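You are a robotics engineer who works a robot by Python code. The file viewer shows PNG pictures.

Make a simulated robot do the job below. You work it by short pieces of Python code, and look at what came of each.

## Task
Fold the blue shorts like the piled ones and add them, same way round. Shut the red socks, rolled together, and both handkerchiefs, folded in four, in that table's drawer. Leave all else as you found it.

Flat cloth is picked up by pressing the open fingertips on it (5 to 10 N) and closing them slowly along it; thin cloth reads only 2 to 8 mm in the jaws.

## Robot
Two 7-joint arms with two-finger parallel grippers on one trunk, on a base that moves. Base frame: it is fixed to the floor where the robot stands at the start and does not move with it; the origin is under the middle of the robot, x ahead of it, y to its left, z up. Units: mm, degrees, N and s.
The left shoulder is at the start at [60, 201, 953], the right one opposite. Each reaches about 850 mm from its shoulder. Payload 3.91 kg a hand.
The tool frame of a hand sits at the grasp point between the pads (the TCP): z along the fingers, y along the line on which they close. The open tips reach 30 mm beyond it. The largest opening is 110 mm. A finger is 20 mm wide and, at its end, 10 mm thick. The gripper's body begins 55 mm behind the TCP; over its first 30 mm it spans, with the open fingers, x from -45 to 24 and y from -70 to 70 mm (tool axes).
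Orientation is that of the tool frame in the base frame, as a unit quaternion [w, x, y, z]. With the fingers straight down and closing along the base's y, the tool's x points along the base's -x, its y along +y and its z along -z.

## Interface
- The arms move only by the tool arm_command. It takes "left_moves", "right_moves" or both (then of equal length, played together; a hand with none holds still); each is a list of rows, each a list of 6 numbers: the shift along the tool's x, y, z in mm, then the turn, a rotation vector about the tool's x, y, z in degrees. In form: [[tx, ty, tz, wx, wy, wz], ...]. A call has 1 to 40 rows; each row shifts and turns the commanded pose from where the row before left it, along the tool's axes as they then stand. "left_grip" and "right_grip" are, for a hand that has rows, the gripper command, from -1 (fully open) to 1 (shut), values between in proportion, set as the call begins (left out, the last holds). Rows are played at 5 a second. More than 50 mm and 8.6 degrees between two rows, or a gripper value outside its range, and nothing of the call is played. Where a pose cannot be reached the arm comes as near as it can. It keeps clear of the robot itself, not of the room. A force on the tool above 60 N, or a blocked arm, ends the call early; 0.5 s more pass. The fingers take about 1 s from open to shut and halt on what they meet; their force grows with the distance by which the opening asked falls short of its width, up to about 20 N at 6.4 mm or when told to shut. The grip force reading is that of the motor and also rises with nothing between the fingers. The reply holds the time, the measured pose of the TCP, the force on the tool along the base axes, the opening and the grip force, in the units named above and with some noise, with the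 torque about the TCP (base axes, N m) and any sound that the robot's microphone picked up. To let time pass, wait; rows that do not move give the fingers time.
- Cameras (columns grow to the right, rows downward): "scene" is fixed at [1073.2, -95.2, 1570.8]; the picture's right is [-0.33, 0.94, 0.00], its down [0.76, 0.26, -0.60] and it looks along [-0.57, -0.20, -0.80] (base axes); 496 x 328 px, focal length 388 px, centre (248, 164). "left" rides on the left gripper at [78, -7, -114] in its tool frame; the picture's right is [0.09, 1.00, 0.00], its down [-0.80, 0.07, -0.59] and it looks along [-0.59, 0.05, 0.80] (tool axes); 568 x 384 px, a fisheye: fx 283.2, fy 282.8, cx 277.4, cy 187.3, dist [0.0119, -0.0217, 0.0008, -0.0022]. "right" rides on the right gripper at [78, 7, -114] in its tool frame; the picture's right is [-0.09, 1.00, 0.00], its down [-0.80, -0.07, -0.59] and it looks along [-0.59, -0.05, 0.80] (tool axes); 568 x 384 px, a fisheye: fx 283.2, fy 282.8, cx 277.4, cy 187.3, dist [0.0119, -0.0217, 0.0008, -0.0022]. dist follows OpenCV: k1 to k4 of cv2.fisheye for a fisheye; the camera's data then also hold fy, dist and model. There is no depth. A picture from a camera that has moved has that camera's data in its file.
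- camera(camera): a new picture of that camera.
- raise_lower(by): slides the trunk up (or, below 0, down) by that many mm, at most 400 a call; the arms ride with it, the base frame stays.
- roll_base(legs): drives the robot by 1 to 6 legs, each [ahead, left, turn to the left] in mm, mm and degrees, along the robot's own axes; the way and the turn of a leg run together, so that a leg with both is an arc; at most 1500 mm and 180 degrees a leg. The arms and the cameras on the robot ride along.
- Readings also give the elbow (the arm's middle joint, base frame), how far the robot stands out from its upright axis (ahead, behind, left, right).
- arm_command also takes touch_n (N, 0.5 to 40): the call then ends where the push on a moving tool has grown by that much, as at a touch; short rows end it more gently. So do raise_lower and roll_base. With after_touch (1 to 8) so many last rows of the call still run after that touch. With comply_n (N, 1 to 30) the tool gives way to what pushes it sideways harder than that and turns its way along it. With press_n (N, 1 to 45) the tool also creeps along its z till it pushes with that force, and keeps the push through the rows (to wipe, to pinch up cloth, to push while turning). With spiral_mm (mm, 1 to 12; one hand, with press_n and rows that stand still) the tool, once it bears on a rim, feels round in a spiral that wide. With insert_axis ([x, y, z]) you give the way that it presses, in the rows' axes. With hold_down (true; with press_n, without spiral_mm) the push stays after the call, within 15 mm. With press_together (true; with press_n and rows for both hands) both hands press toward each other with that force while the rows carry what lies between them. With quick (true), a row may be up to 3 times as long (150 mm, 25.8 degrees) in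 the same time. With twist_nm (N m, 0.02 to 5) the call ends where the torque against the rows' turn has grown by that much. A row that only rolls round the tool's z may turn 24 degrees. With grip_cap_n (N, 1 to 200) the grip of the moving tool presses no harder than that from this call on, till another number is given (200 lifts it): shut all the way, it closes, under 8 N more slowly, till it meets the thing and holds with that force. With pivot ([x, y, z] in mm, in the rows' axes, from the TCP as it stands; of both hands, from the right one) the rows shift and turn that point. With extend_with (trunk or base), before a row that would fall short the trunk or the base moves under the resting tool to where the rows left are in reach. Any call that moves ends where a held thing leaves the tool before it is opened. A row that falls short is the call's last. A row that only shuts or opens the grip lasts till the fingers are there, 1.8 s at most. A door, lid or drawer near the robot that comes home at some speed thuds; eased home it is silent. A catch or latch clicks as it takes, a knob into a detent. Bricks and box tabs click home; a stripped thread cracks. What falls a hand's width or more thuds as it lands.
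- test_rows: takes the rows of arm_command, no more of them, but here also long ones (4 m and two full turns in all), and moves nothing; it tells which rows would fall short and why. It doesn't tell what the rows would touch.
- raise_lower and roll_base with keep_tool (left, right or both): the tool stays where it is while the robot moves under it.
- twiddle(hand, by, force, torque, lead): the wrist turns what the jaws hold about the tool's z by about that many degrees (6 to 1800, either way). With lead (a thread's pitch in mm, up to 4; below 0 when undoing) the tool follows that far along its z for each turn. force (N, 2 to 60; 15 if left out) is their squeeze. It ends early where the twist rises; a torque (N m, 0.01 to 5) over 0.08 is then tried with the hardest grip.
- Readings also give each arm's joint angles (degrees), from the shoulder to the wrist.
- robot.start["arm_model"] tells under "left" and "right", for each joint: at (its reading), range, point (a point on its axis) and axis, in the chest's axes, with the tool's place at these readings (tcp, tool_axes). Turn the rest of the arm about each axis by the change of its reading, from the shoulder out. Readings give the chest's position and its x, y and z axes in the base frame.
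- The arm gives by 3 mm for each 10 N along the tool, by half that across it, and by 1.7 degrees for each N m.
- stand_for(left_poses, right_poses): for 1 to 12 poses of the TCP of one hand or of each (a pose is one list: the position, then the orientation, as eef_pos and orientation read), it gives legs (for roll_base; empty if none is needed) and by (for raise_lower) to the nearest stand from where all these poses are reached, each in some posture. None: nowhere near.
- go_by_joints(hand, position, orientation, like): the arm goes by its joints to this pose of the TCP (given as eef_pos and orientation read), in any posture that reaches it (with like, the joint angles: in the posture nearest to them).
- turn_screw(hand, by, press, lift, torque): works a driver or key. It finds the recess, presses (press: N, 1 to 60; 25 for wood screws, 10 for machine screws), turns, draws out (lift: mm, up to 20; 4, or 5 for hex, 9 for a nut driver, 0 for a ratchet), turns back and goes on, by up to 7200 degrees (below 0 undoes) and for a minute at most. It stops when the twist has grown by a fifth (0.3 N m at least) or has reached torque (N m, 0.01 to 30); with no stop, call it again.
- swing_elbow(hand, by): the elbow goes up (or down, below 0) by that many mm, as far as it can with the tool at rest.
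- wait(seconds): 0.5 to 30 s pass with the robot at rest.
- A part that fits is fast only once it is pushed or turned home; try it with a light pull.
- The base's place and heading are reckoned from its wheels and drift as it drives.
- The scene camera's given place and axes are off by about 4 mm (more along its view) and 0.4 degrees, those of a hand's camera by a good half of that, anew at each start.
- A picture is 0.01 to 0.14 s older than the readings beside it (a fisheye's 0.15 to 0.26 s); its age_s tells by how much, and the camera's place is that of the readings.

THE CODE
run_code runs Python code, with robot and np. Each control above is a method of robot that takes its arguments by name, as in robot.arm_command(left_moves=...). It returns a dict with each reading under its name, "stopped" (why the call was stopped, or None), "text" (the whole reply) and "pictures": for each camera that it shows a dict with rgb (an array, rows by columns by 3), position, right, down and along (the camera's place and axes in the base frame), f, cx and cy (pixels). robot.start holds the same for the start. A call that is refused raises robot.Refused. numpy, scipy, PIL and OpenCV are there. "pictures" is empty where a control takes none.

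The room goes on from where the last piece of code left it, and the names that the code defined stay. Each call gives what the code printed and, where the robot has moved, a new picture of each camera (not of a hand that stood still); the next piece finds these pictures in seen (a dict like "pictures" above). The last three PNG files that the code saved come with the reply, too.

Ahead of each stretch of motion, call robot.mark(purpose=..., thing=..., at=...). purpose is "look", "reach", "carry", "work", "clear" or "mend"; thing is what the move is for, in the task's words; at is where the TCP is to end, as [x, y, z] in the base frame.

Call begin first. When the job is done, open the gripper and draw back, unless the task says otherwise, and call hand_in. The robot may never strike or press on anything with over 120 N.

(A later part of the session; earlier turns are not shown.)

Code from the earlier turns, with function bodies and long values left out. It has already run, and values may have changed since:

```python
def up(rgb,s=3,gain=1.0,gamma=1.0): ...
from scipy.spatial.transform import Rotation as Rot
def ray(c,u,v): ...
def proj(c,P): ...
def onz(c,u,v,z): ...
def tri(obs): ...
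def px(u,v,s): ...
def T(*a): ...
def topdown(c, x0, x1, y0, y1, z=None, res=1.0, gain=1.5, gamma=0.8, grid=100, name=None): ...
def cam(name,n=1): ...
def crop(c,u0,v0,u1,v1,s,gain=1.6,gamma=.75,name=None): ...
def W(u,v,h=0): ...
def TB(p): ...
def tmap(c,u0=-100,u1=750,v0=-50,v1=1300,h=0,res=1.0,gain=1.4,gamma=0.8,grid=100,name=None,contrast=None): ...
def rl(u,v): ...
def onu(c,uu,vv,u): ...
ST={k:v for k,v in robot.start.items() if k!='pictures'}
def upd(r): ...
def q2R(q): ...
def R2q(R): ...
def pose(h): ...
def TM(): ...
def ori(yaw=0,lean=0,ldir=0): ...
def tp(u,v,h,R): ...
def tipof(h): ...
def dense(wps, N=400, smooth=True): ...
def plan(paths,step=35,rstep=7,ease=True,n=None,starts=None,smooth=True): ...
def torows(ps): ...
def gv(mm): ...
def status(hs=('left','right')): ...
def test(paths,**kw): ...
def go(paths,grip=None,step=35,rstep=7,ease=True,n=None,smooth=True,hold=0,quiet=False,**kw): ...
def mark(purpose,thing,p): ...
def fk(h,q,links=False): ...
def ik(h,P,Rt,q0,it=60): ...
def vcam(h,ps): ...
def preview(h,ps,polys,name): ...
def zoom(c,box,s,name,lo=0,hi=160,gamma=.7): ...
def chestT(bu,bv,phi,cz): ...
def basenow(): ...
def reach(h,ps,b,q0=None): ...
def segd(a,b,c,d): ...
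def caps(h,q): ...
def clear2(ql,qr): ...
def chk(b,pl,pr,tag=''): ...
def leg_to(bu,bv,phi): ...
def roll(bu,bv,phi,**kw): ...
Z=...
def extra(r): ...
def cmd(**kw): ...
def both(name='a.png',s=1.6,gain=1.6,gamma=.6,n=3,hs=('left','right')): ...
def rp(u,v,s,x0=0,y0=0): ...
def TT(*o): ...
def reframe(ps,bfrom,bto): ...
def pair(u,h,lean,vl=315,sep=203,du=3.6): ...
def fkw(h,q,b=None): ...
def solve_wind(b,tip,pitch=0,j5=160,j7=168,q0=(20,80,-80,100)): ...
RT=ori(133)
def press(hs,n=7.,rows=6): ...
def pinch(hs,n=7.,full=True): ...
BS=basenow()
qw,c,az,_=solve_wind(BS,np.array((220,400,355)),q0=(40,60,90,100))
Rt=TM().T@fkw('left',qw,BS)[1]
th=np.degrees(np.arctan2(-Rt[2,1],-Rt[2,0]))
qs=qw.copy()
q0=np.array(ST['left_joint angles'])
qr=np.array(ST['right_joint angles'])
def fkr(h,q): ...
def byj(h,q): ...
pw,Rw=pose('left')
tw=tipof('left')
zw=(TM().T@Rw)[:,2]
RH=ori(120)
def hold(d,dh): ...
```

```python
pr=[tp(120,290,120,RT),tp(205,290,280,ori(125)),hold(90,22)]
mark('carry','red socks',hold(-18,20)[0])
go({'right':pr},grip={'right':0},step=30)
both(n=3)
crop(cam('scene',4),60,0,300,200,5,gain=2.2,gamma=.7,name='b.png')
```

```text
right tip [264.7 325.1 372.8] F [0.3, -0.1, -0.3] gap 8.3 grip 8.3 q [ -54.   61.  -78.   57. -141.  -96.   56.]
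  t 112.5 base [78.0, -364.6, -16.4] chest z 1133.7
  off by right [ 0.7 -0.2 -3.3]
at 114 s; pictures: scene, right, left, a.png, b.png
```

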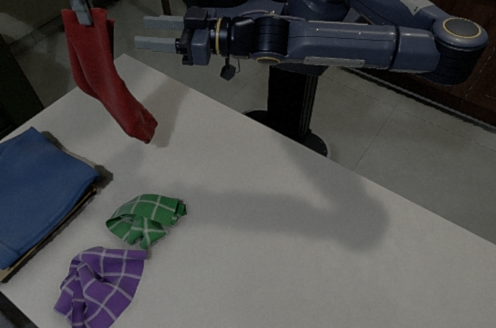

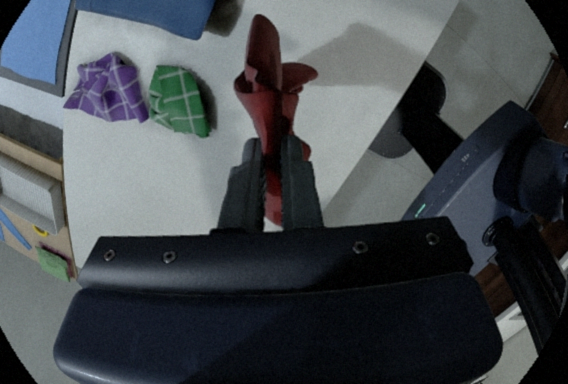

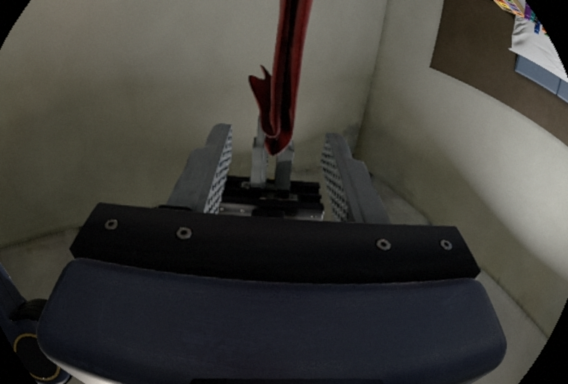

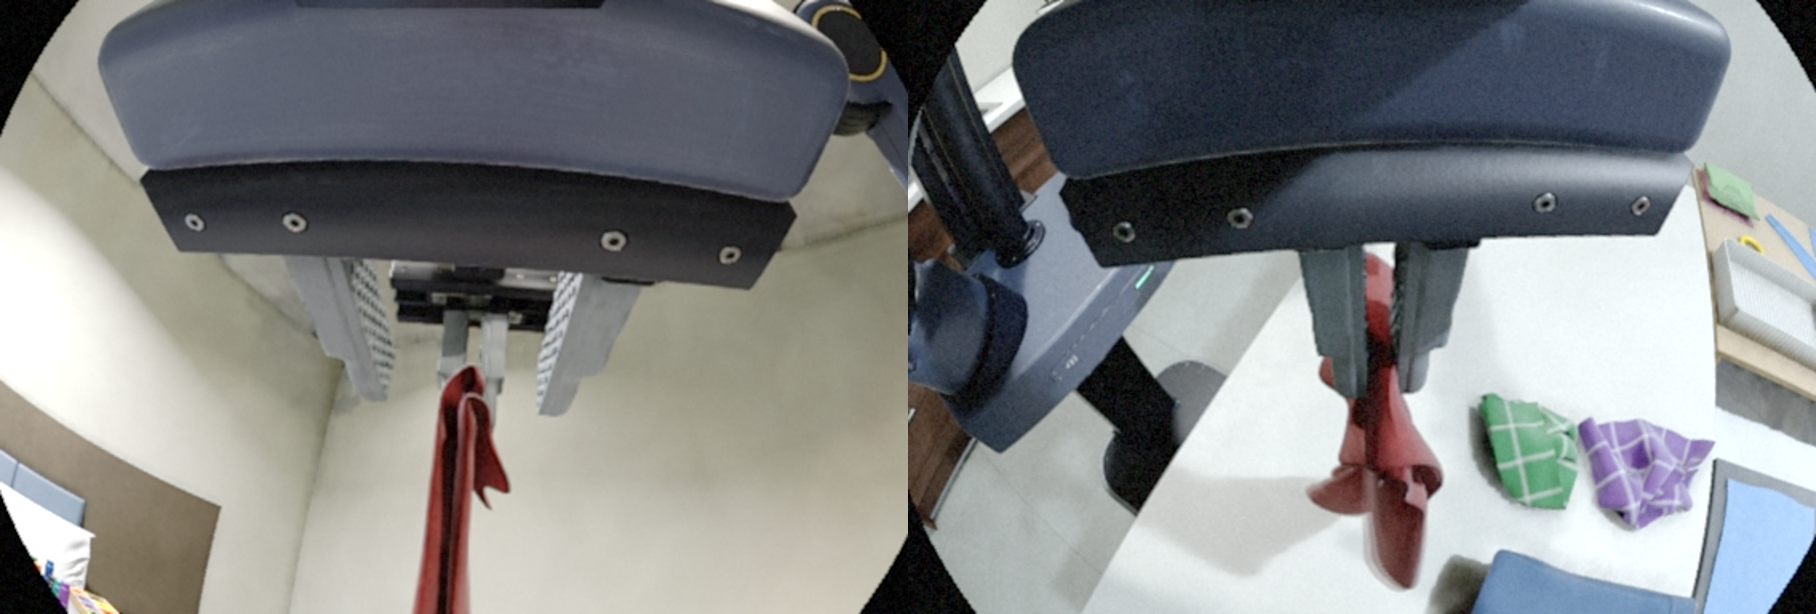

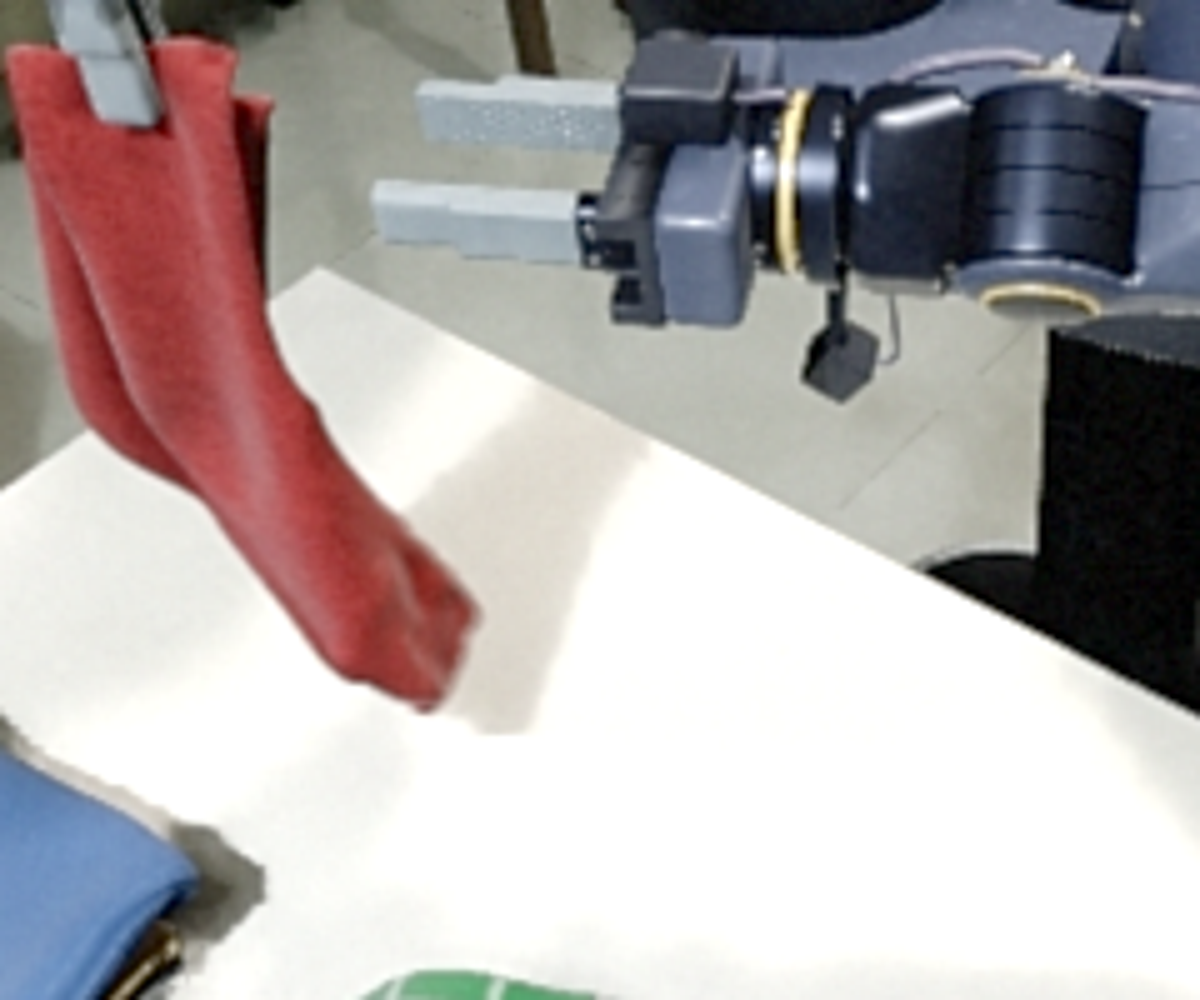

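```python
pr=[hold(-15,19)]
go({'right':pr},step=20)
both('b.png',n=2)
crop(cam('scene',4),60,0,300,200,5,gain=2.2,gamma=.7,name='c.png')
```

```text
right tip [212.4 415.9 373. ] F [0.4, -0.4, -0.3] gap 8.3 grip 7.7 q [ -66.   63.  -78.   61. -139.  -96.   66.]
  t 118.0 base [78.0, -364.6, -16.4] chest z 1133.7
at 119 s; pictures: scene, right, b.png, c.png
```

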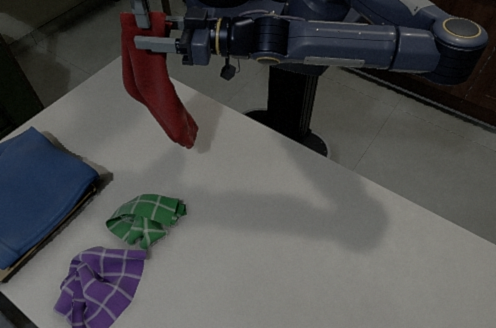

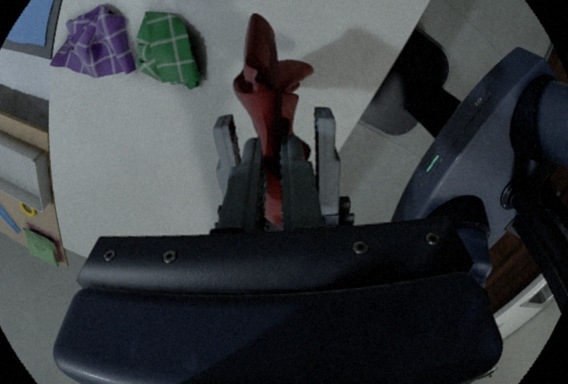

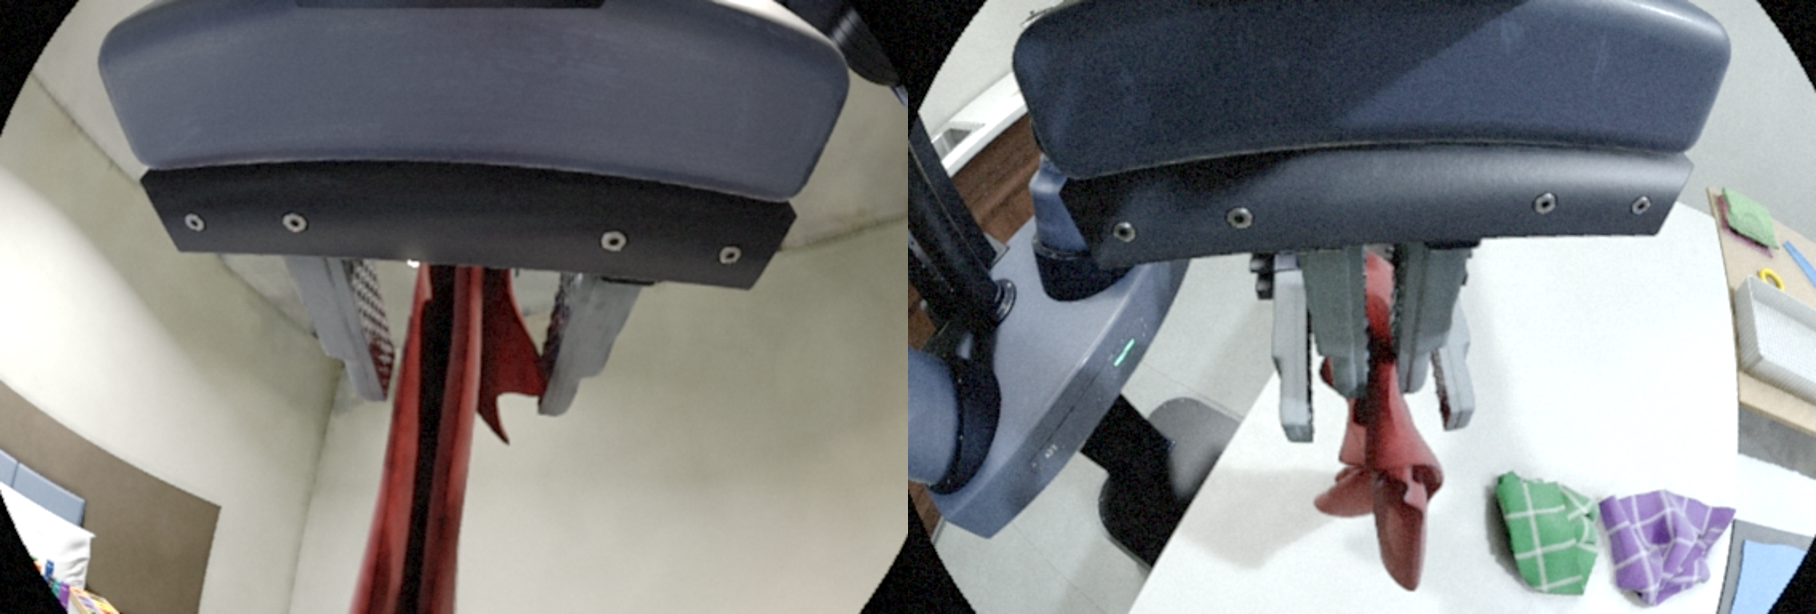

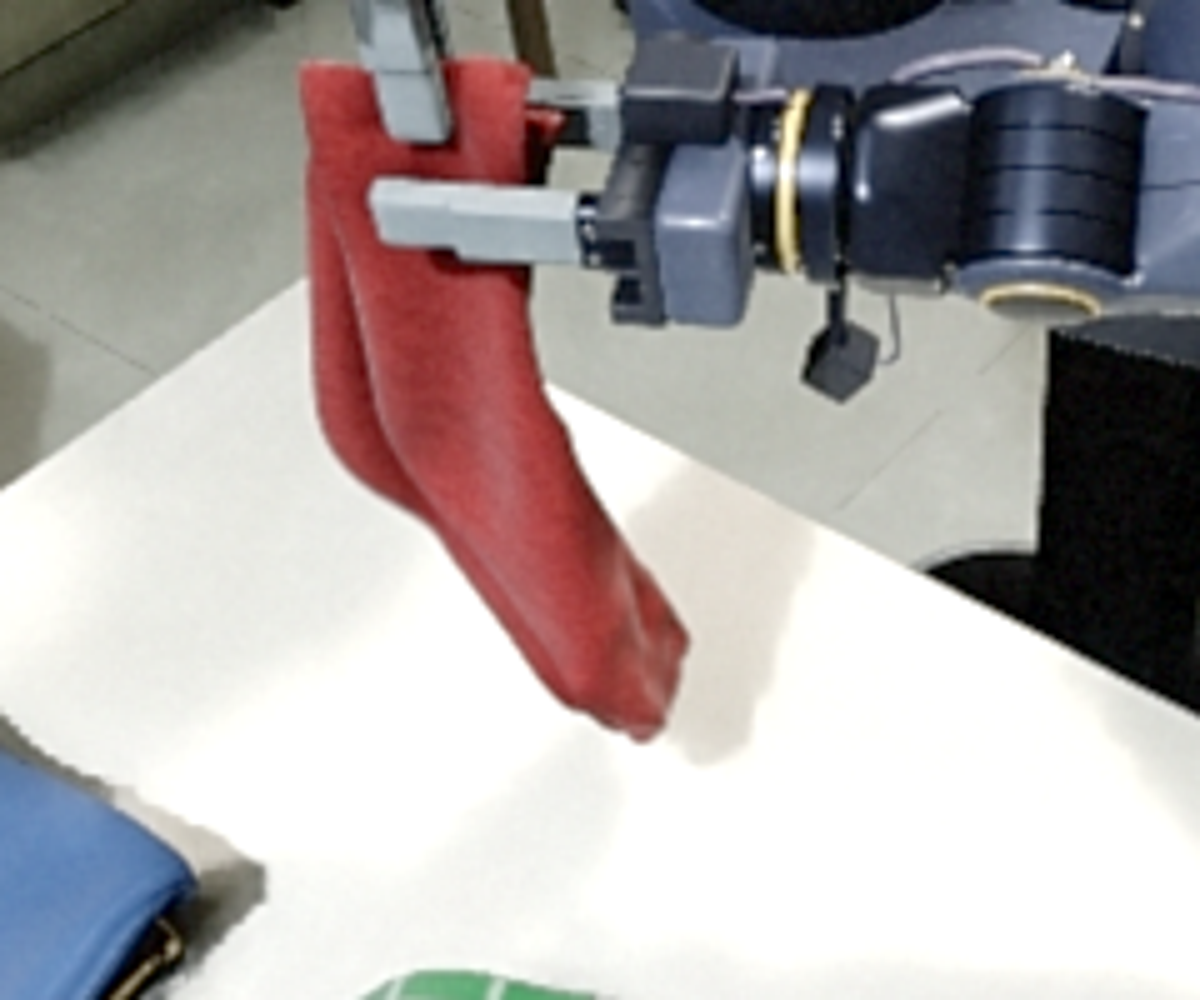

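```python
mark('work','red socks',pw)
cmd(left_moves=[Z],left_grip=1,grip_cap_n=200);status(['left'])
mark('clear','red socks',hold(150,90)[0])
cmd(right_moves=[Z],right_grip=gv(36))
go({'right':[hold(0,60),hold(150,85)]},step=35,grip={'right':80})
both('b.png',n=2)
crop(cam('scene',4),60,0,300,200,5,gain=2.2,gamma=.7,name='c.png')
```

```text
left tip [218.9 402.8 353.9] F [2.8, -0.4, -0.3] gap 6.2 grip 20.0 q [ 59.  70.  81. 121. 129.   0. 144.]
  t 120.9 base [78.0, -364.6, -16.4] chest z 1133.7
  right tip [293.5 272.1 439.4] F [0.3, -0.1, 0.2] gap 79.8 grip 0.1 q [ -41.   58.  -77.   36. -141. -109.   56.]
  t 123.8 base [78.0, -364.6, -16.4] chest z 1133.7
at 124 s; pictures: scene, right, left, b.png, c.png
```

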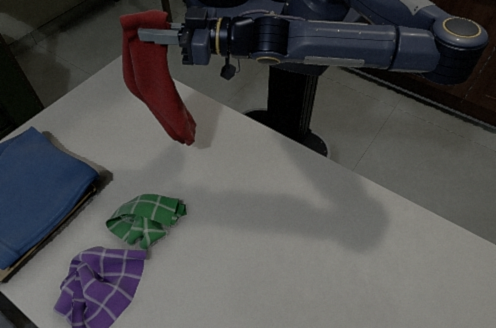

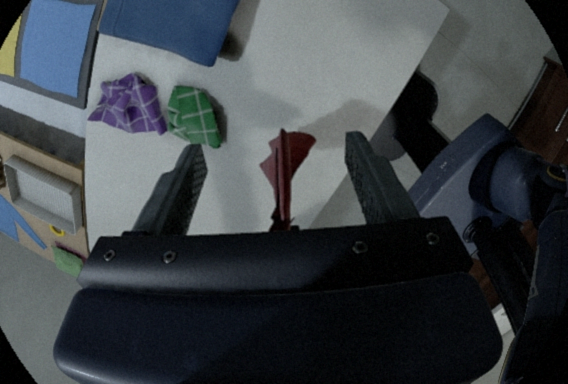

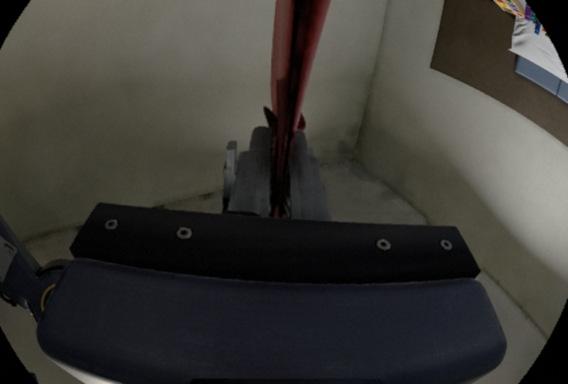

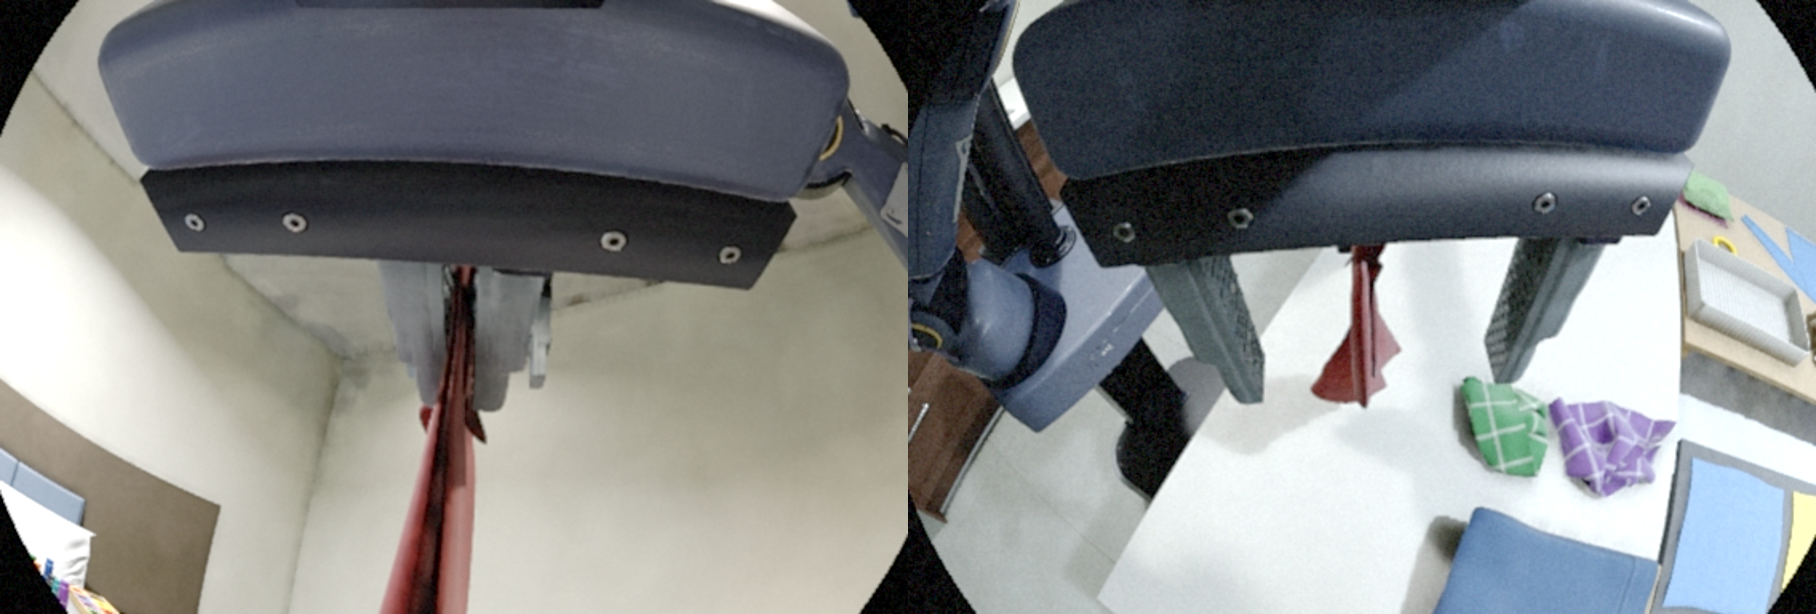

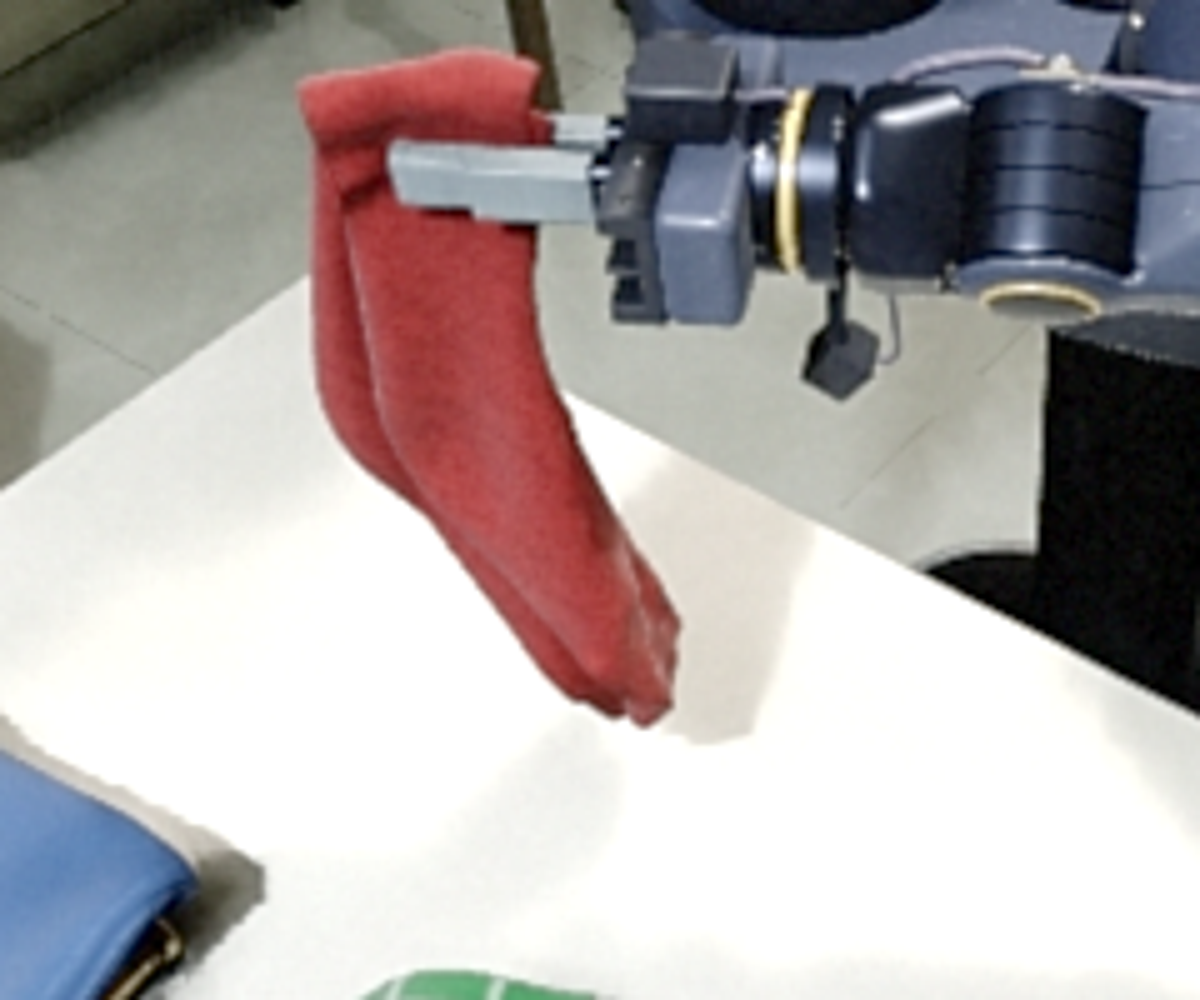

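```python
mark('work','red socks',pw)
def twirl(deg,per=16):
    n=int(np.ceil(abs(deg)/per));r=cmd(left_moves=[[0,0,0,0,0,deg/n]]*n);status(['left'])
def sv(name='c.png',box=(60,0,300,200),s=5,n=4): crop(cam('scene',n),*box,s,gain=2.2,gamma=.7,name=name)
twirl(270)
both('b.png',n=2);sv()
```

```text
left tip [218.  401.7 354. ] F [0.4, -0.1, -0.5] gap 6.2 grip 20.1 q [ 59.  70.  82. 121.   9.  -0.  -6.]
  t 127.7 base [78.0, -364.6, -16.4] chest z 1132.6
at 129 s; pictures: scene, left, b.png, c.png
```

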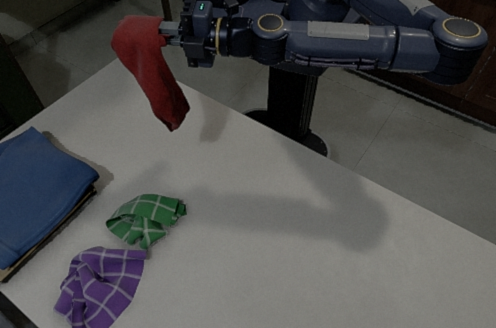

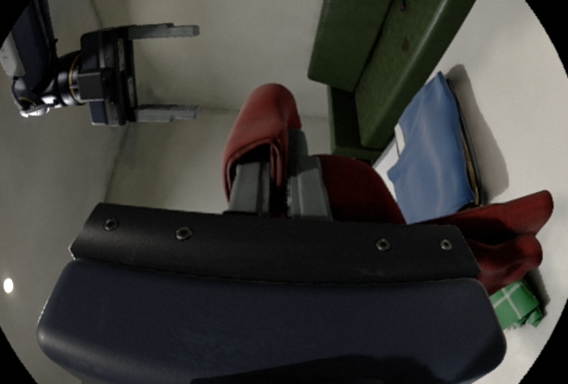

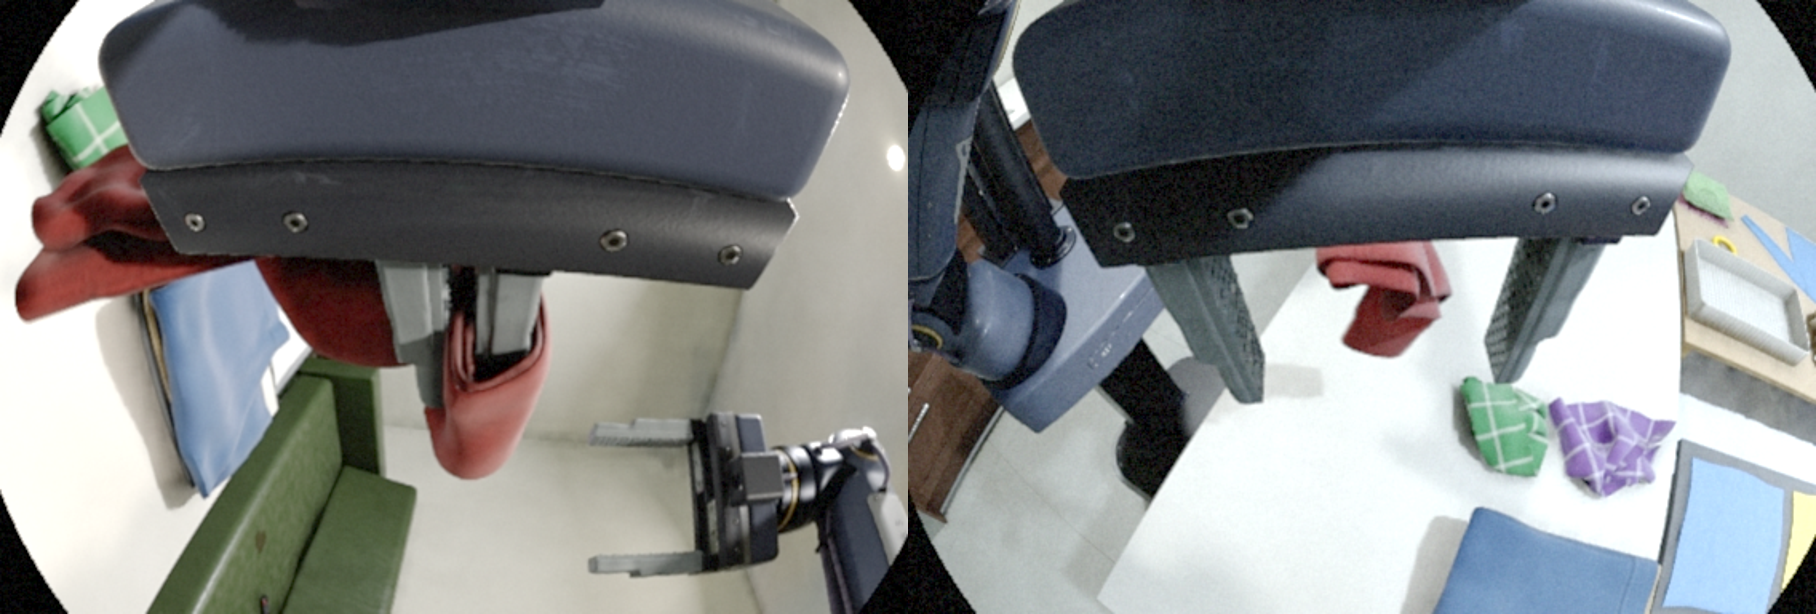

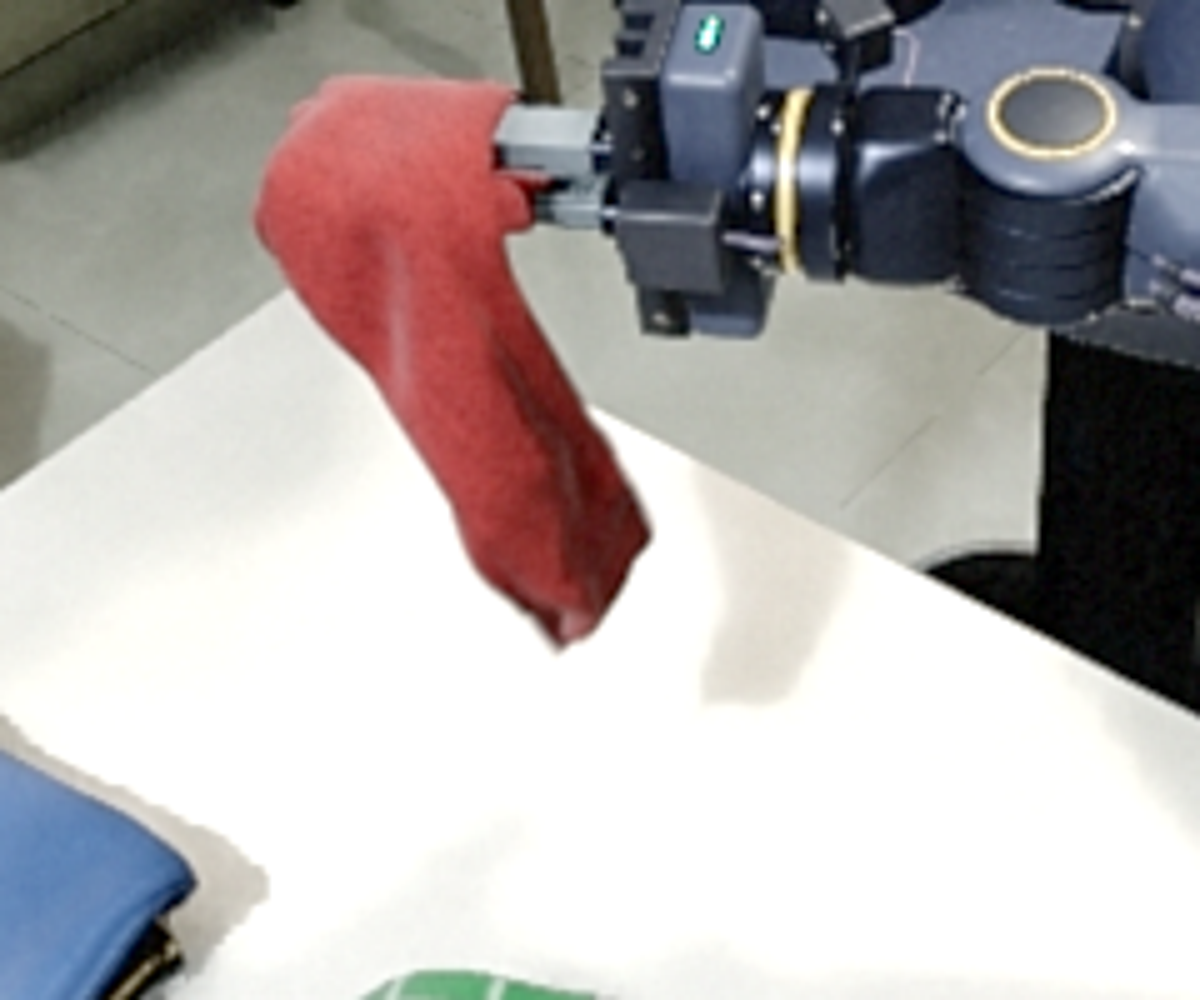

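```python
twirl(160)
both('b.png',n=2);sv()
```

```text
left tip [217.9 402.4 354.4] F [0.8, -0.4, -0.6] gap 6.2 grip 19.6 q [ 59.  71.  82. 121. -71.   1. -86.]
  t 131.5 base [78.0, -364.6, -16.4] chest z 1132.6
at 133 s; pictures: scene, left, b.png, c.png
```

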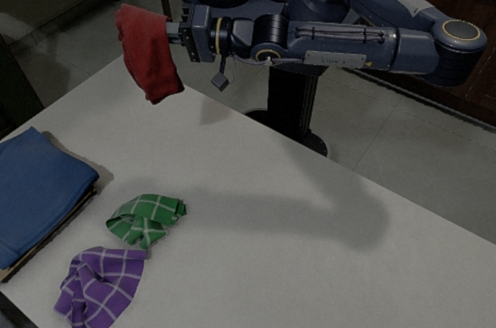

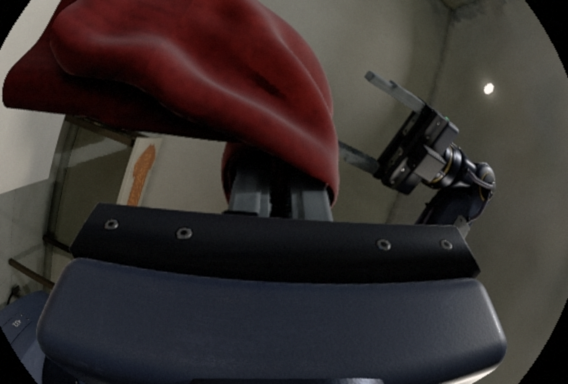

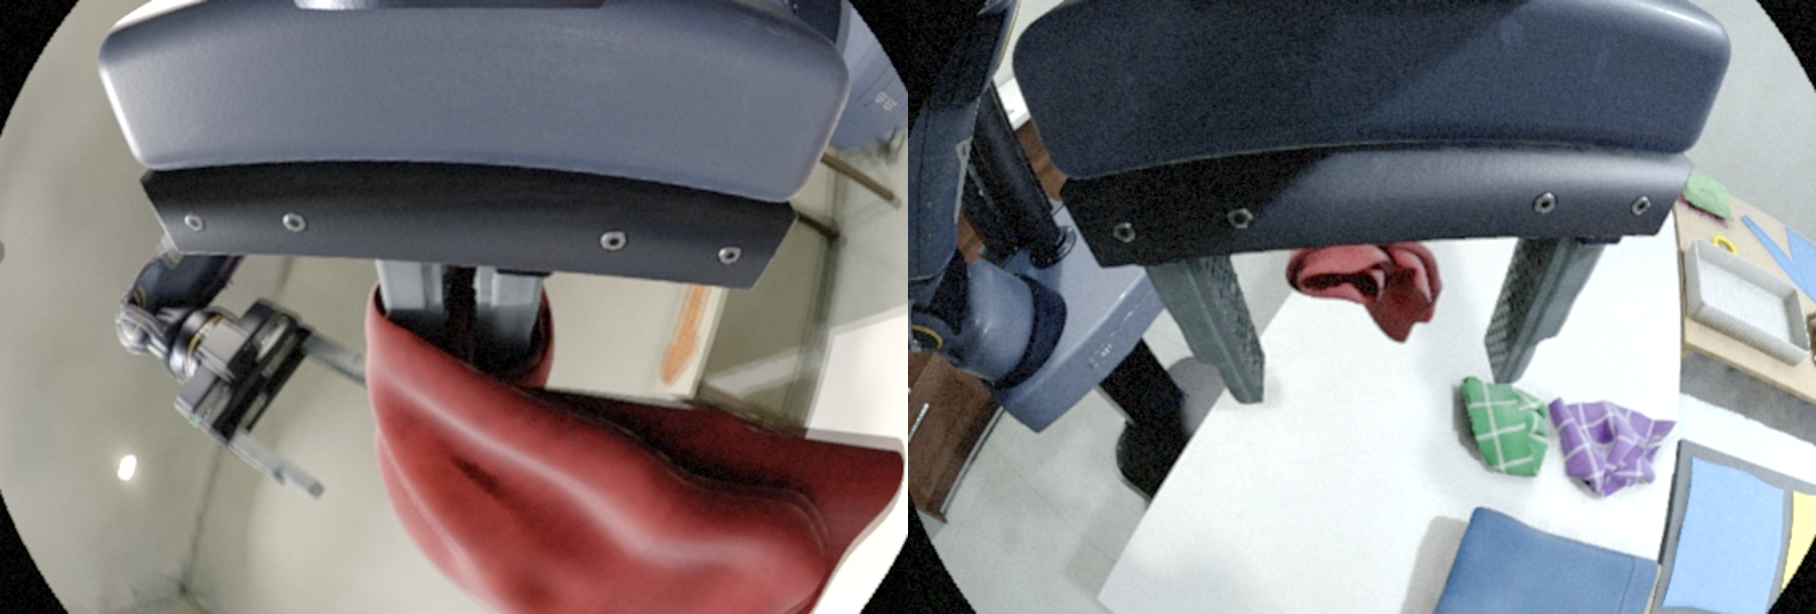

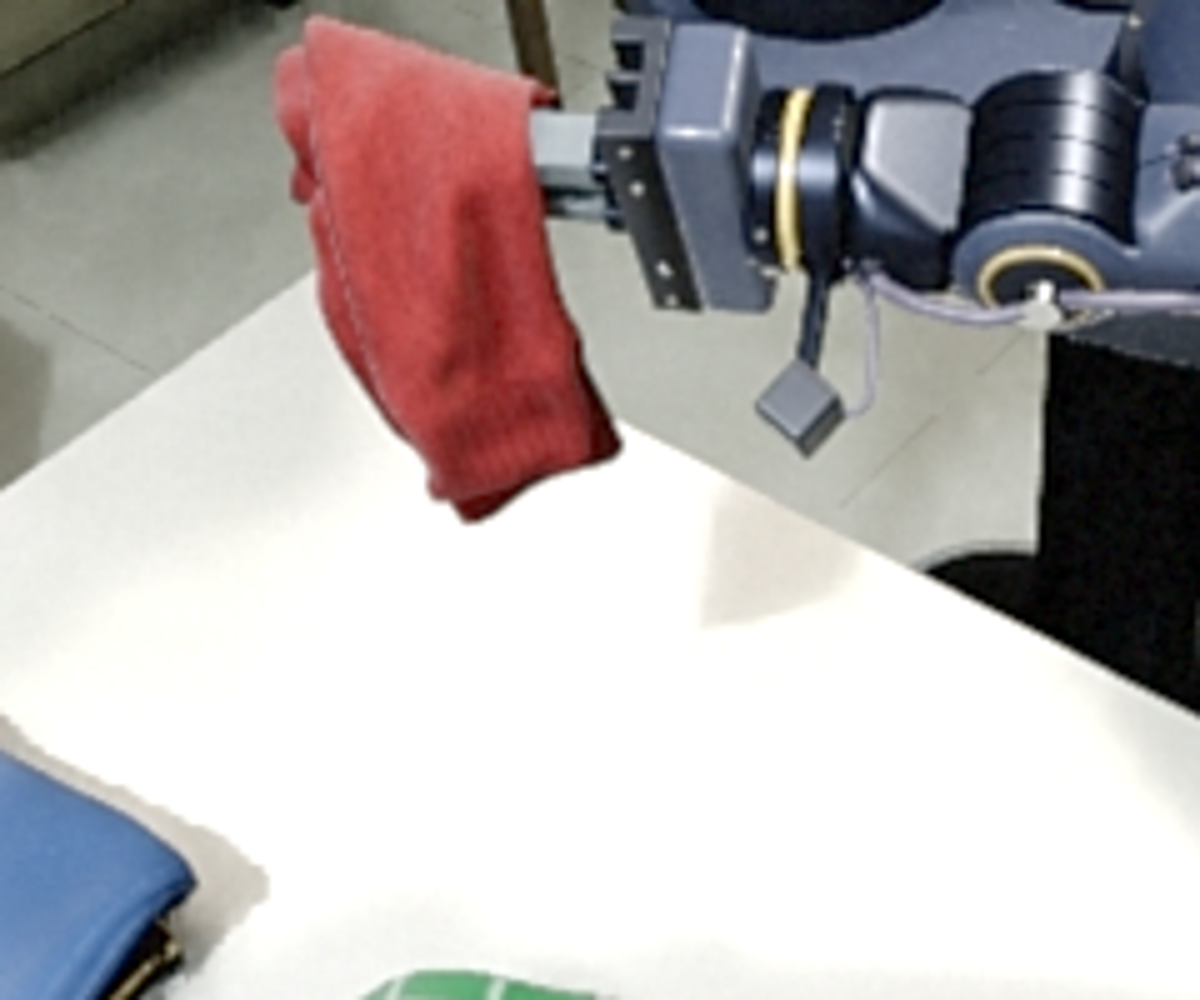

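```python
print(robot.test_rows(left_moves=[[0,0,0,0,0,168/11]]*11)['text'])
twirl(168)
both('b.png',n=2);sv()
```

```text
every row is in reach
  left tip [217.8 402.3 354.4] F [0.8, 0.0, -0.5] gap 6.5 grip 20.5 q [  59.   70.   81.  121. -151.   -0. -174.]
  t 135.3 base [78.0, -364.6, -16.4] chest z 1133.8
at 136 s; pictures: scene, left, b.png, c.png
```

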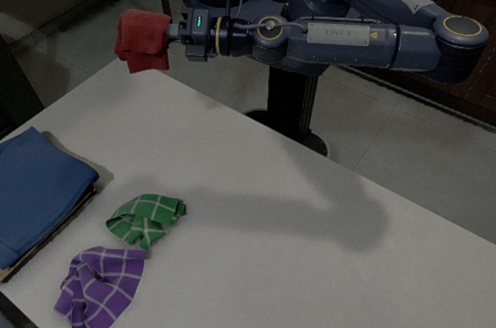

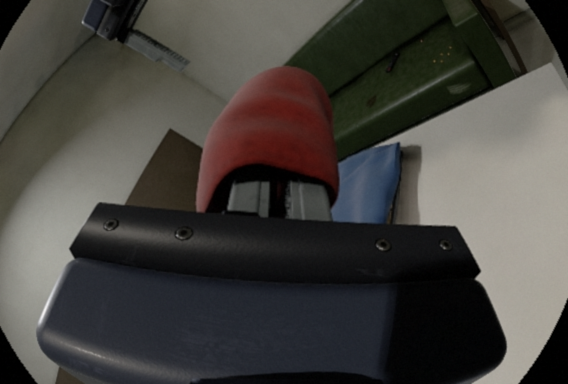

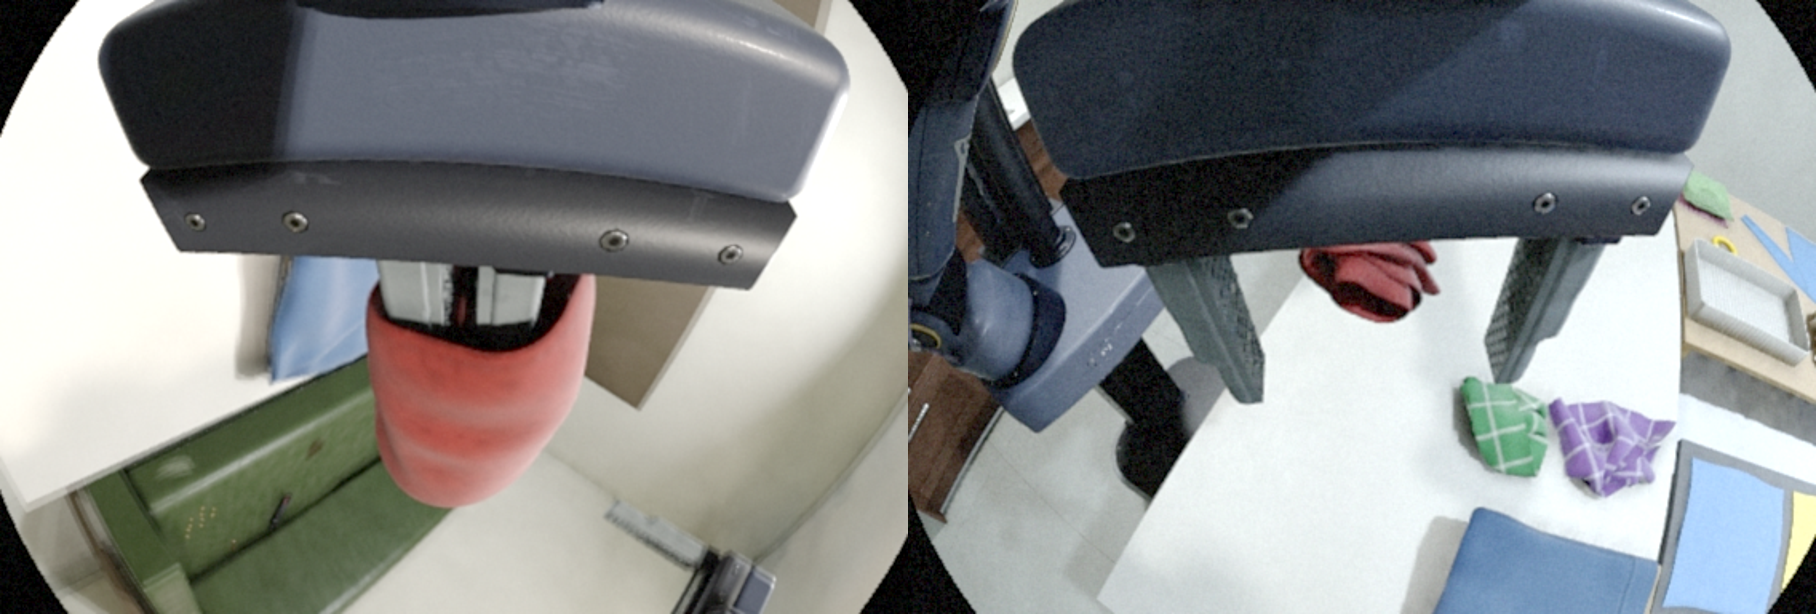

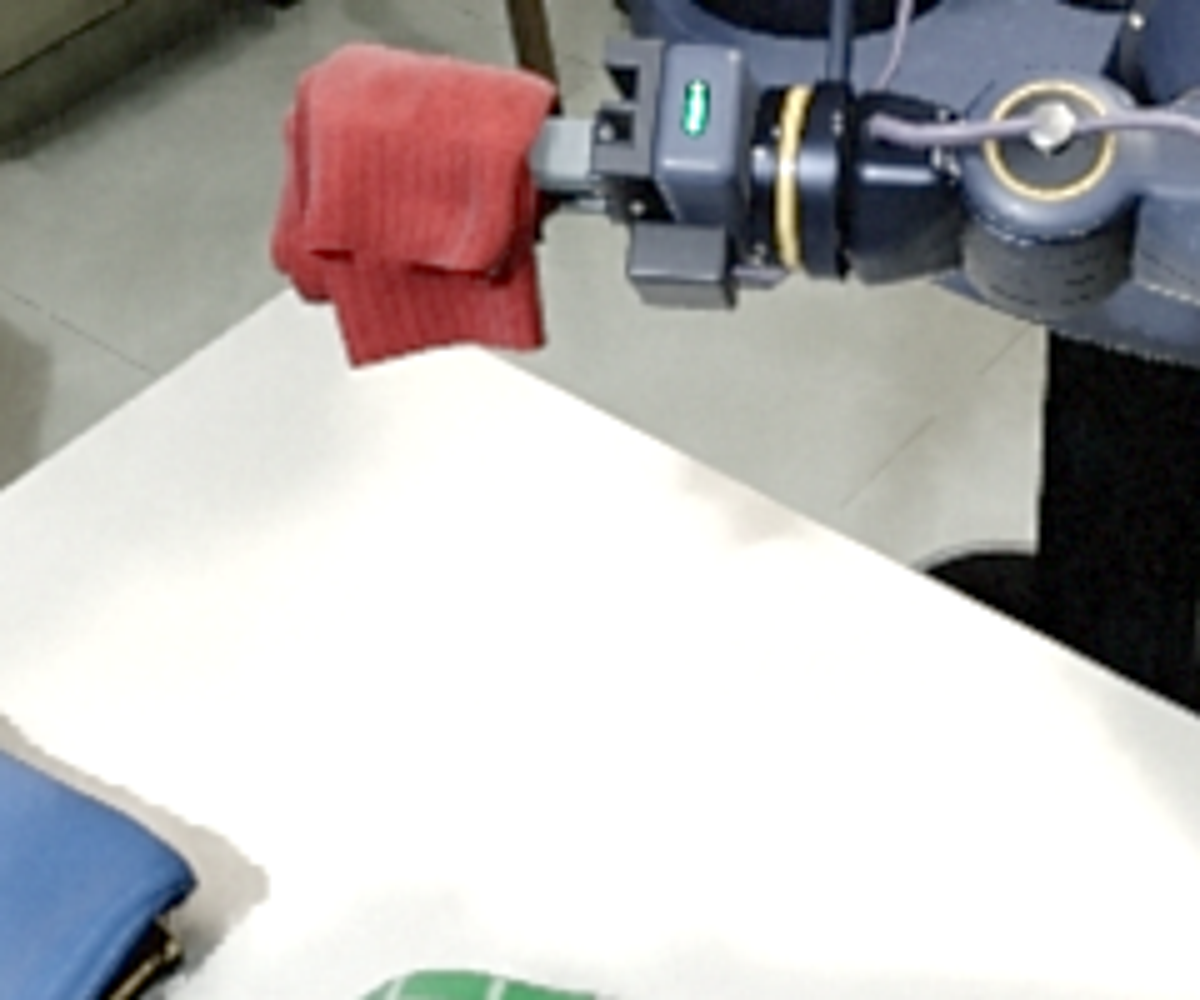

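```python
pr=[hold(85,0),hold(23,-24)]
r=test({'right':pr},step=25)
if 'every row' in r['text']:
    mark('reach','red socks',pr[-1][0])
    go({'right':pr},step=25,grip={'right':105})
    both('b.png',n=2);sv()
```

```text
every row is in reach
  right tip [230.8 383.  329.4] F [0.4, -0.4, -0.2] gap 104.8 grip 0.1 q [ -63.   64.  -77.   67. -139.  -89.   60.]
  t 138.1 base [78.0, -364.6, -16.4] chest z 1133.7
at 138 s; pictures: scene, right, b.png, c.png
```

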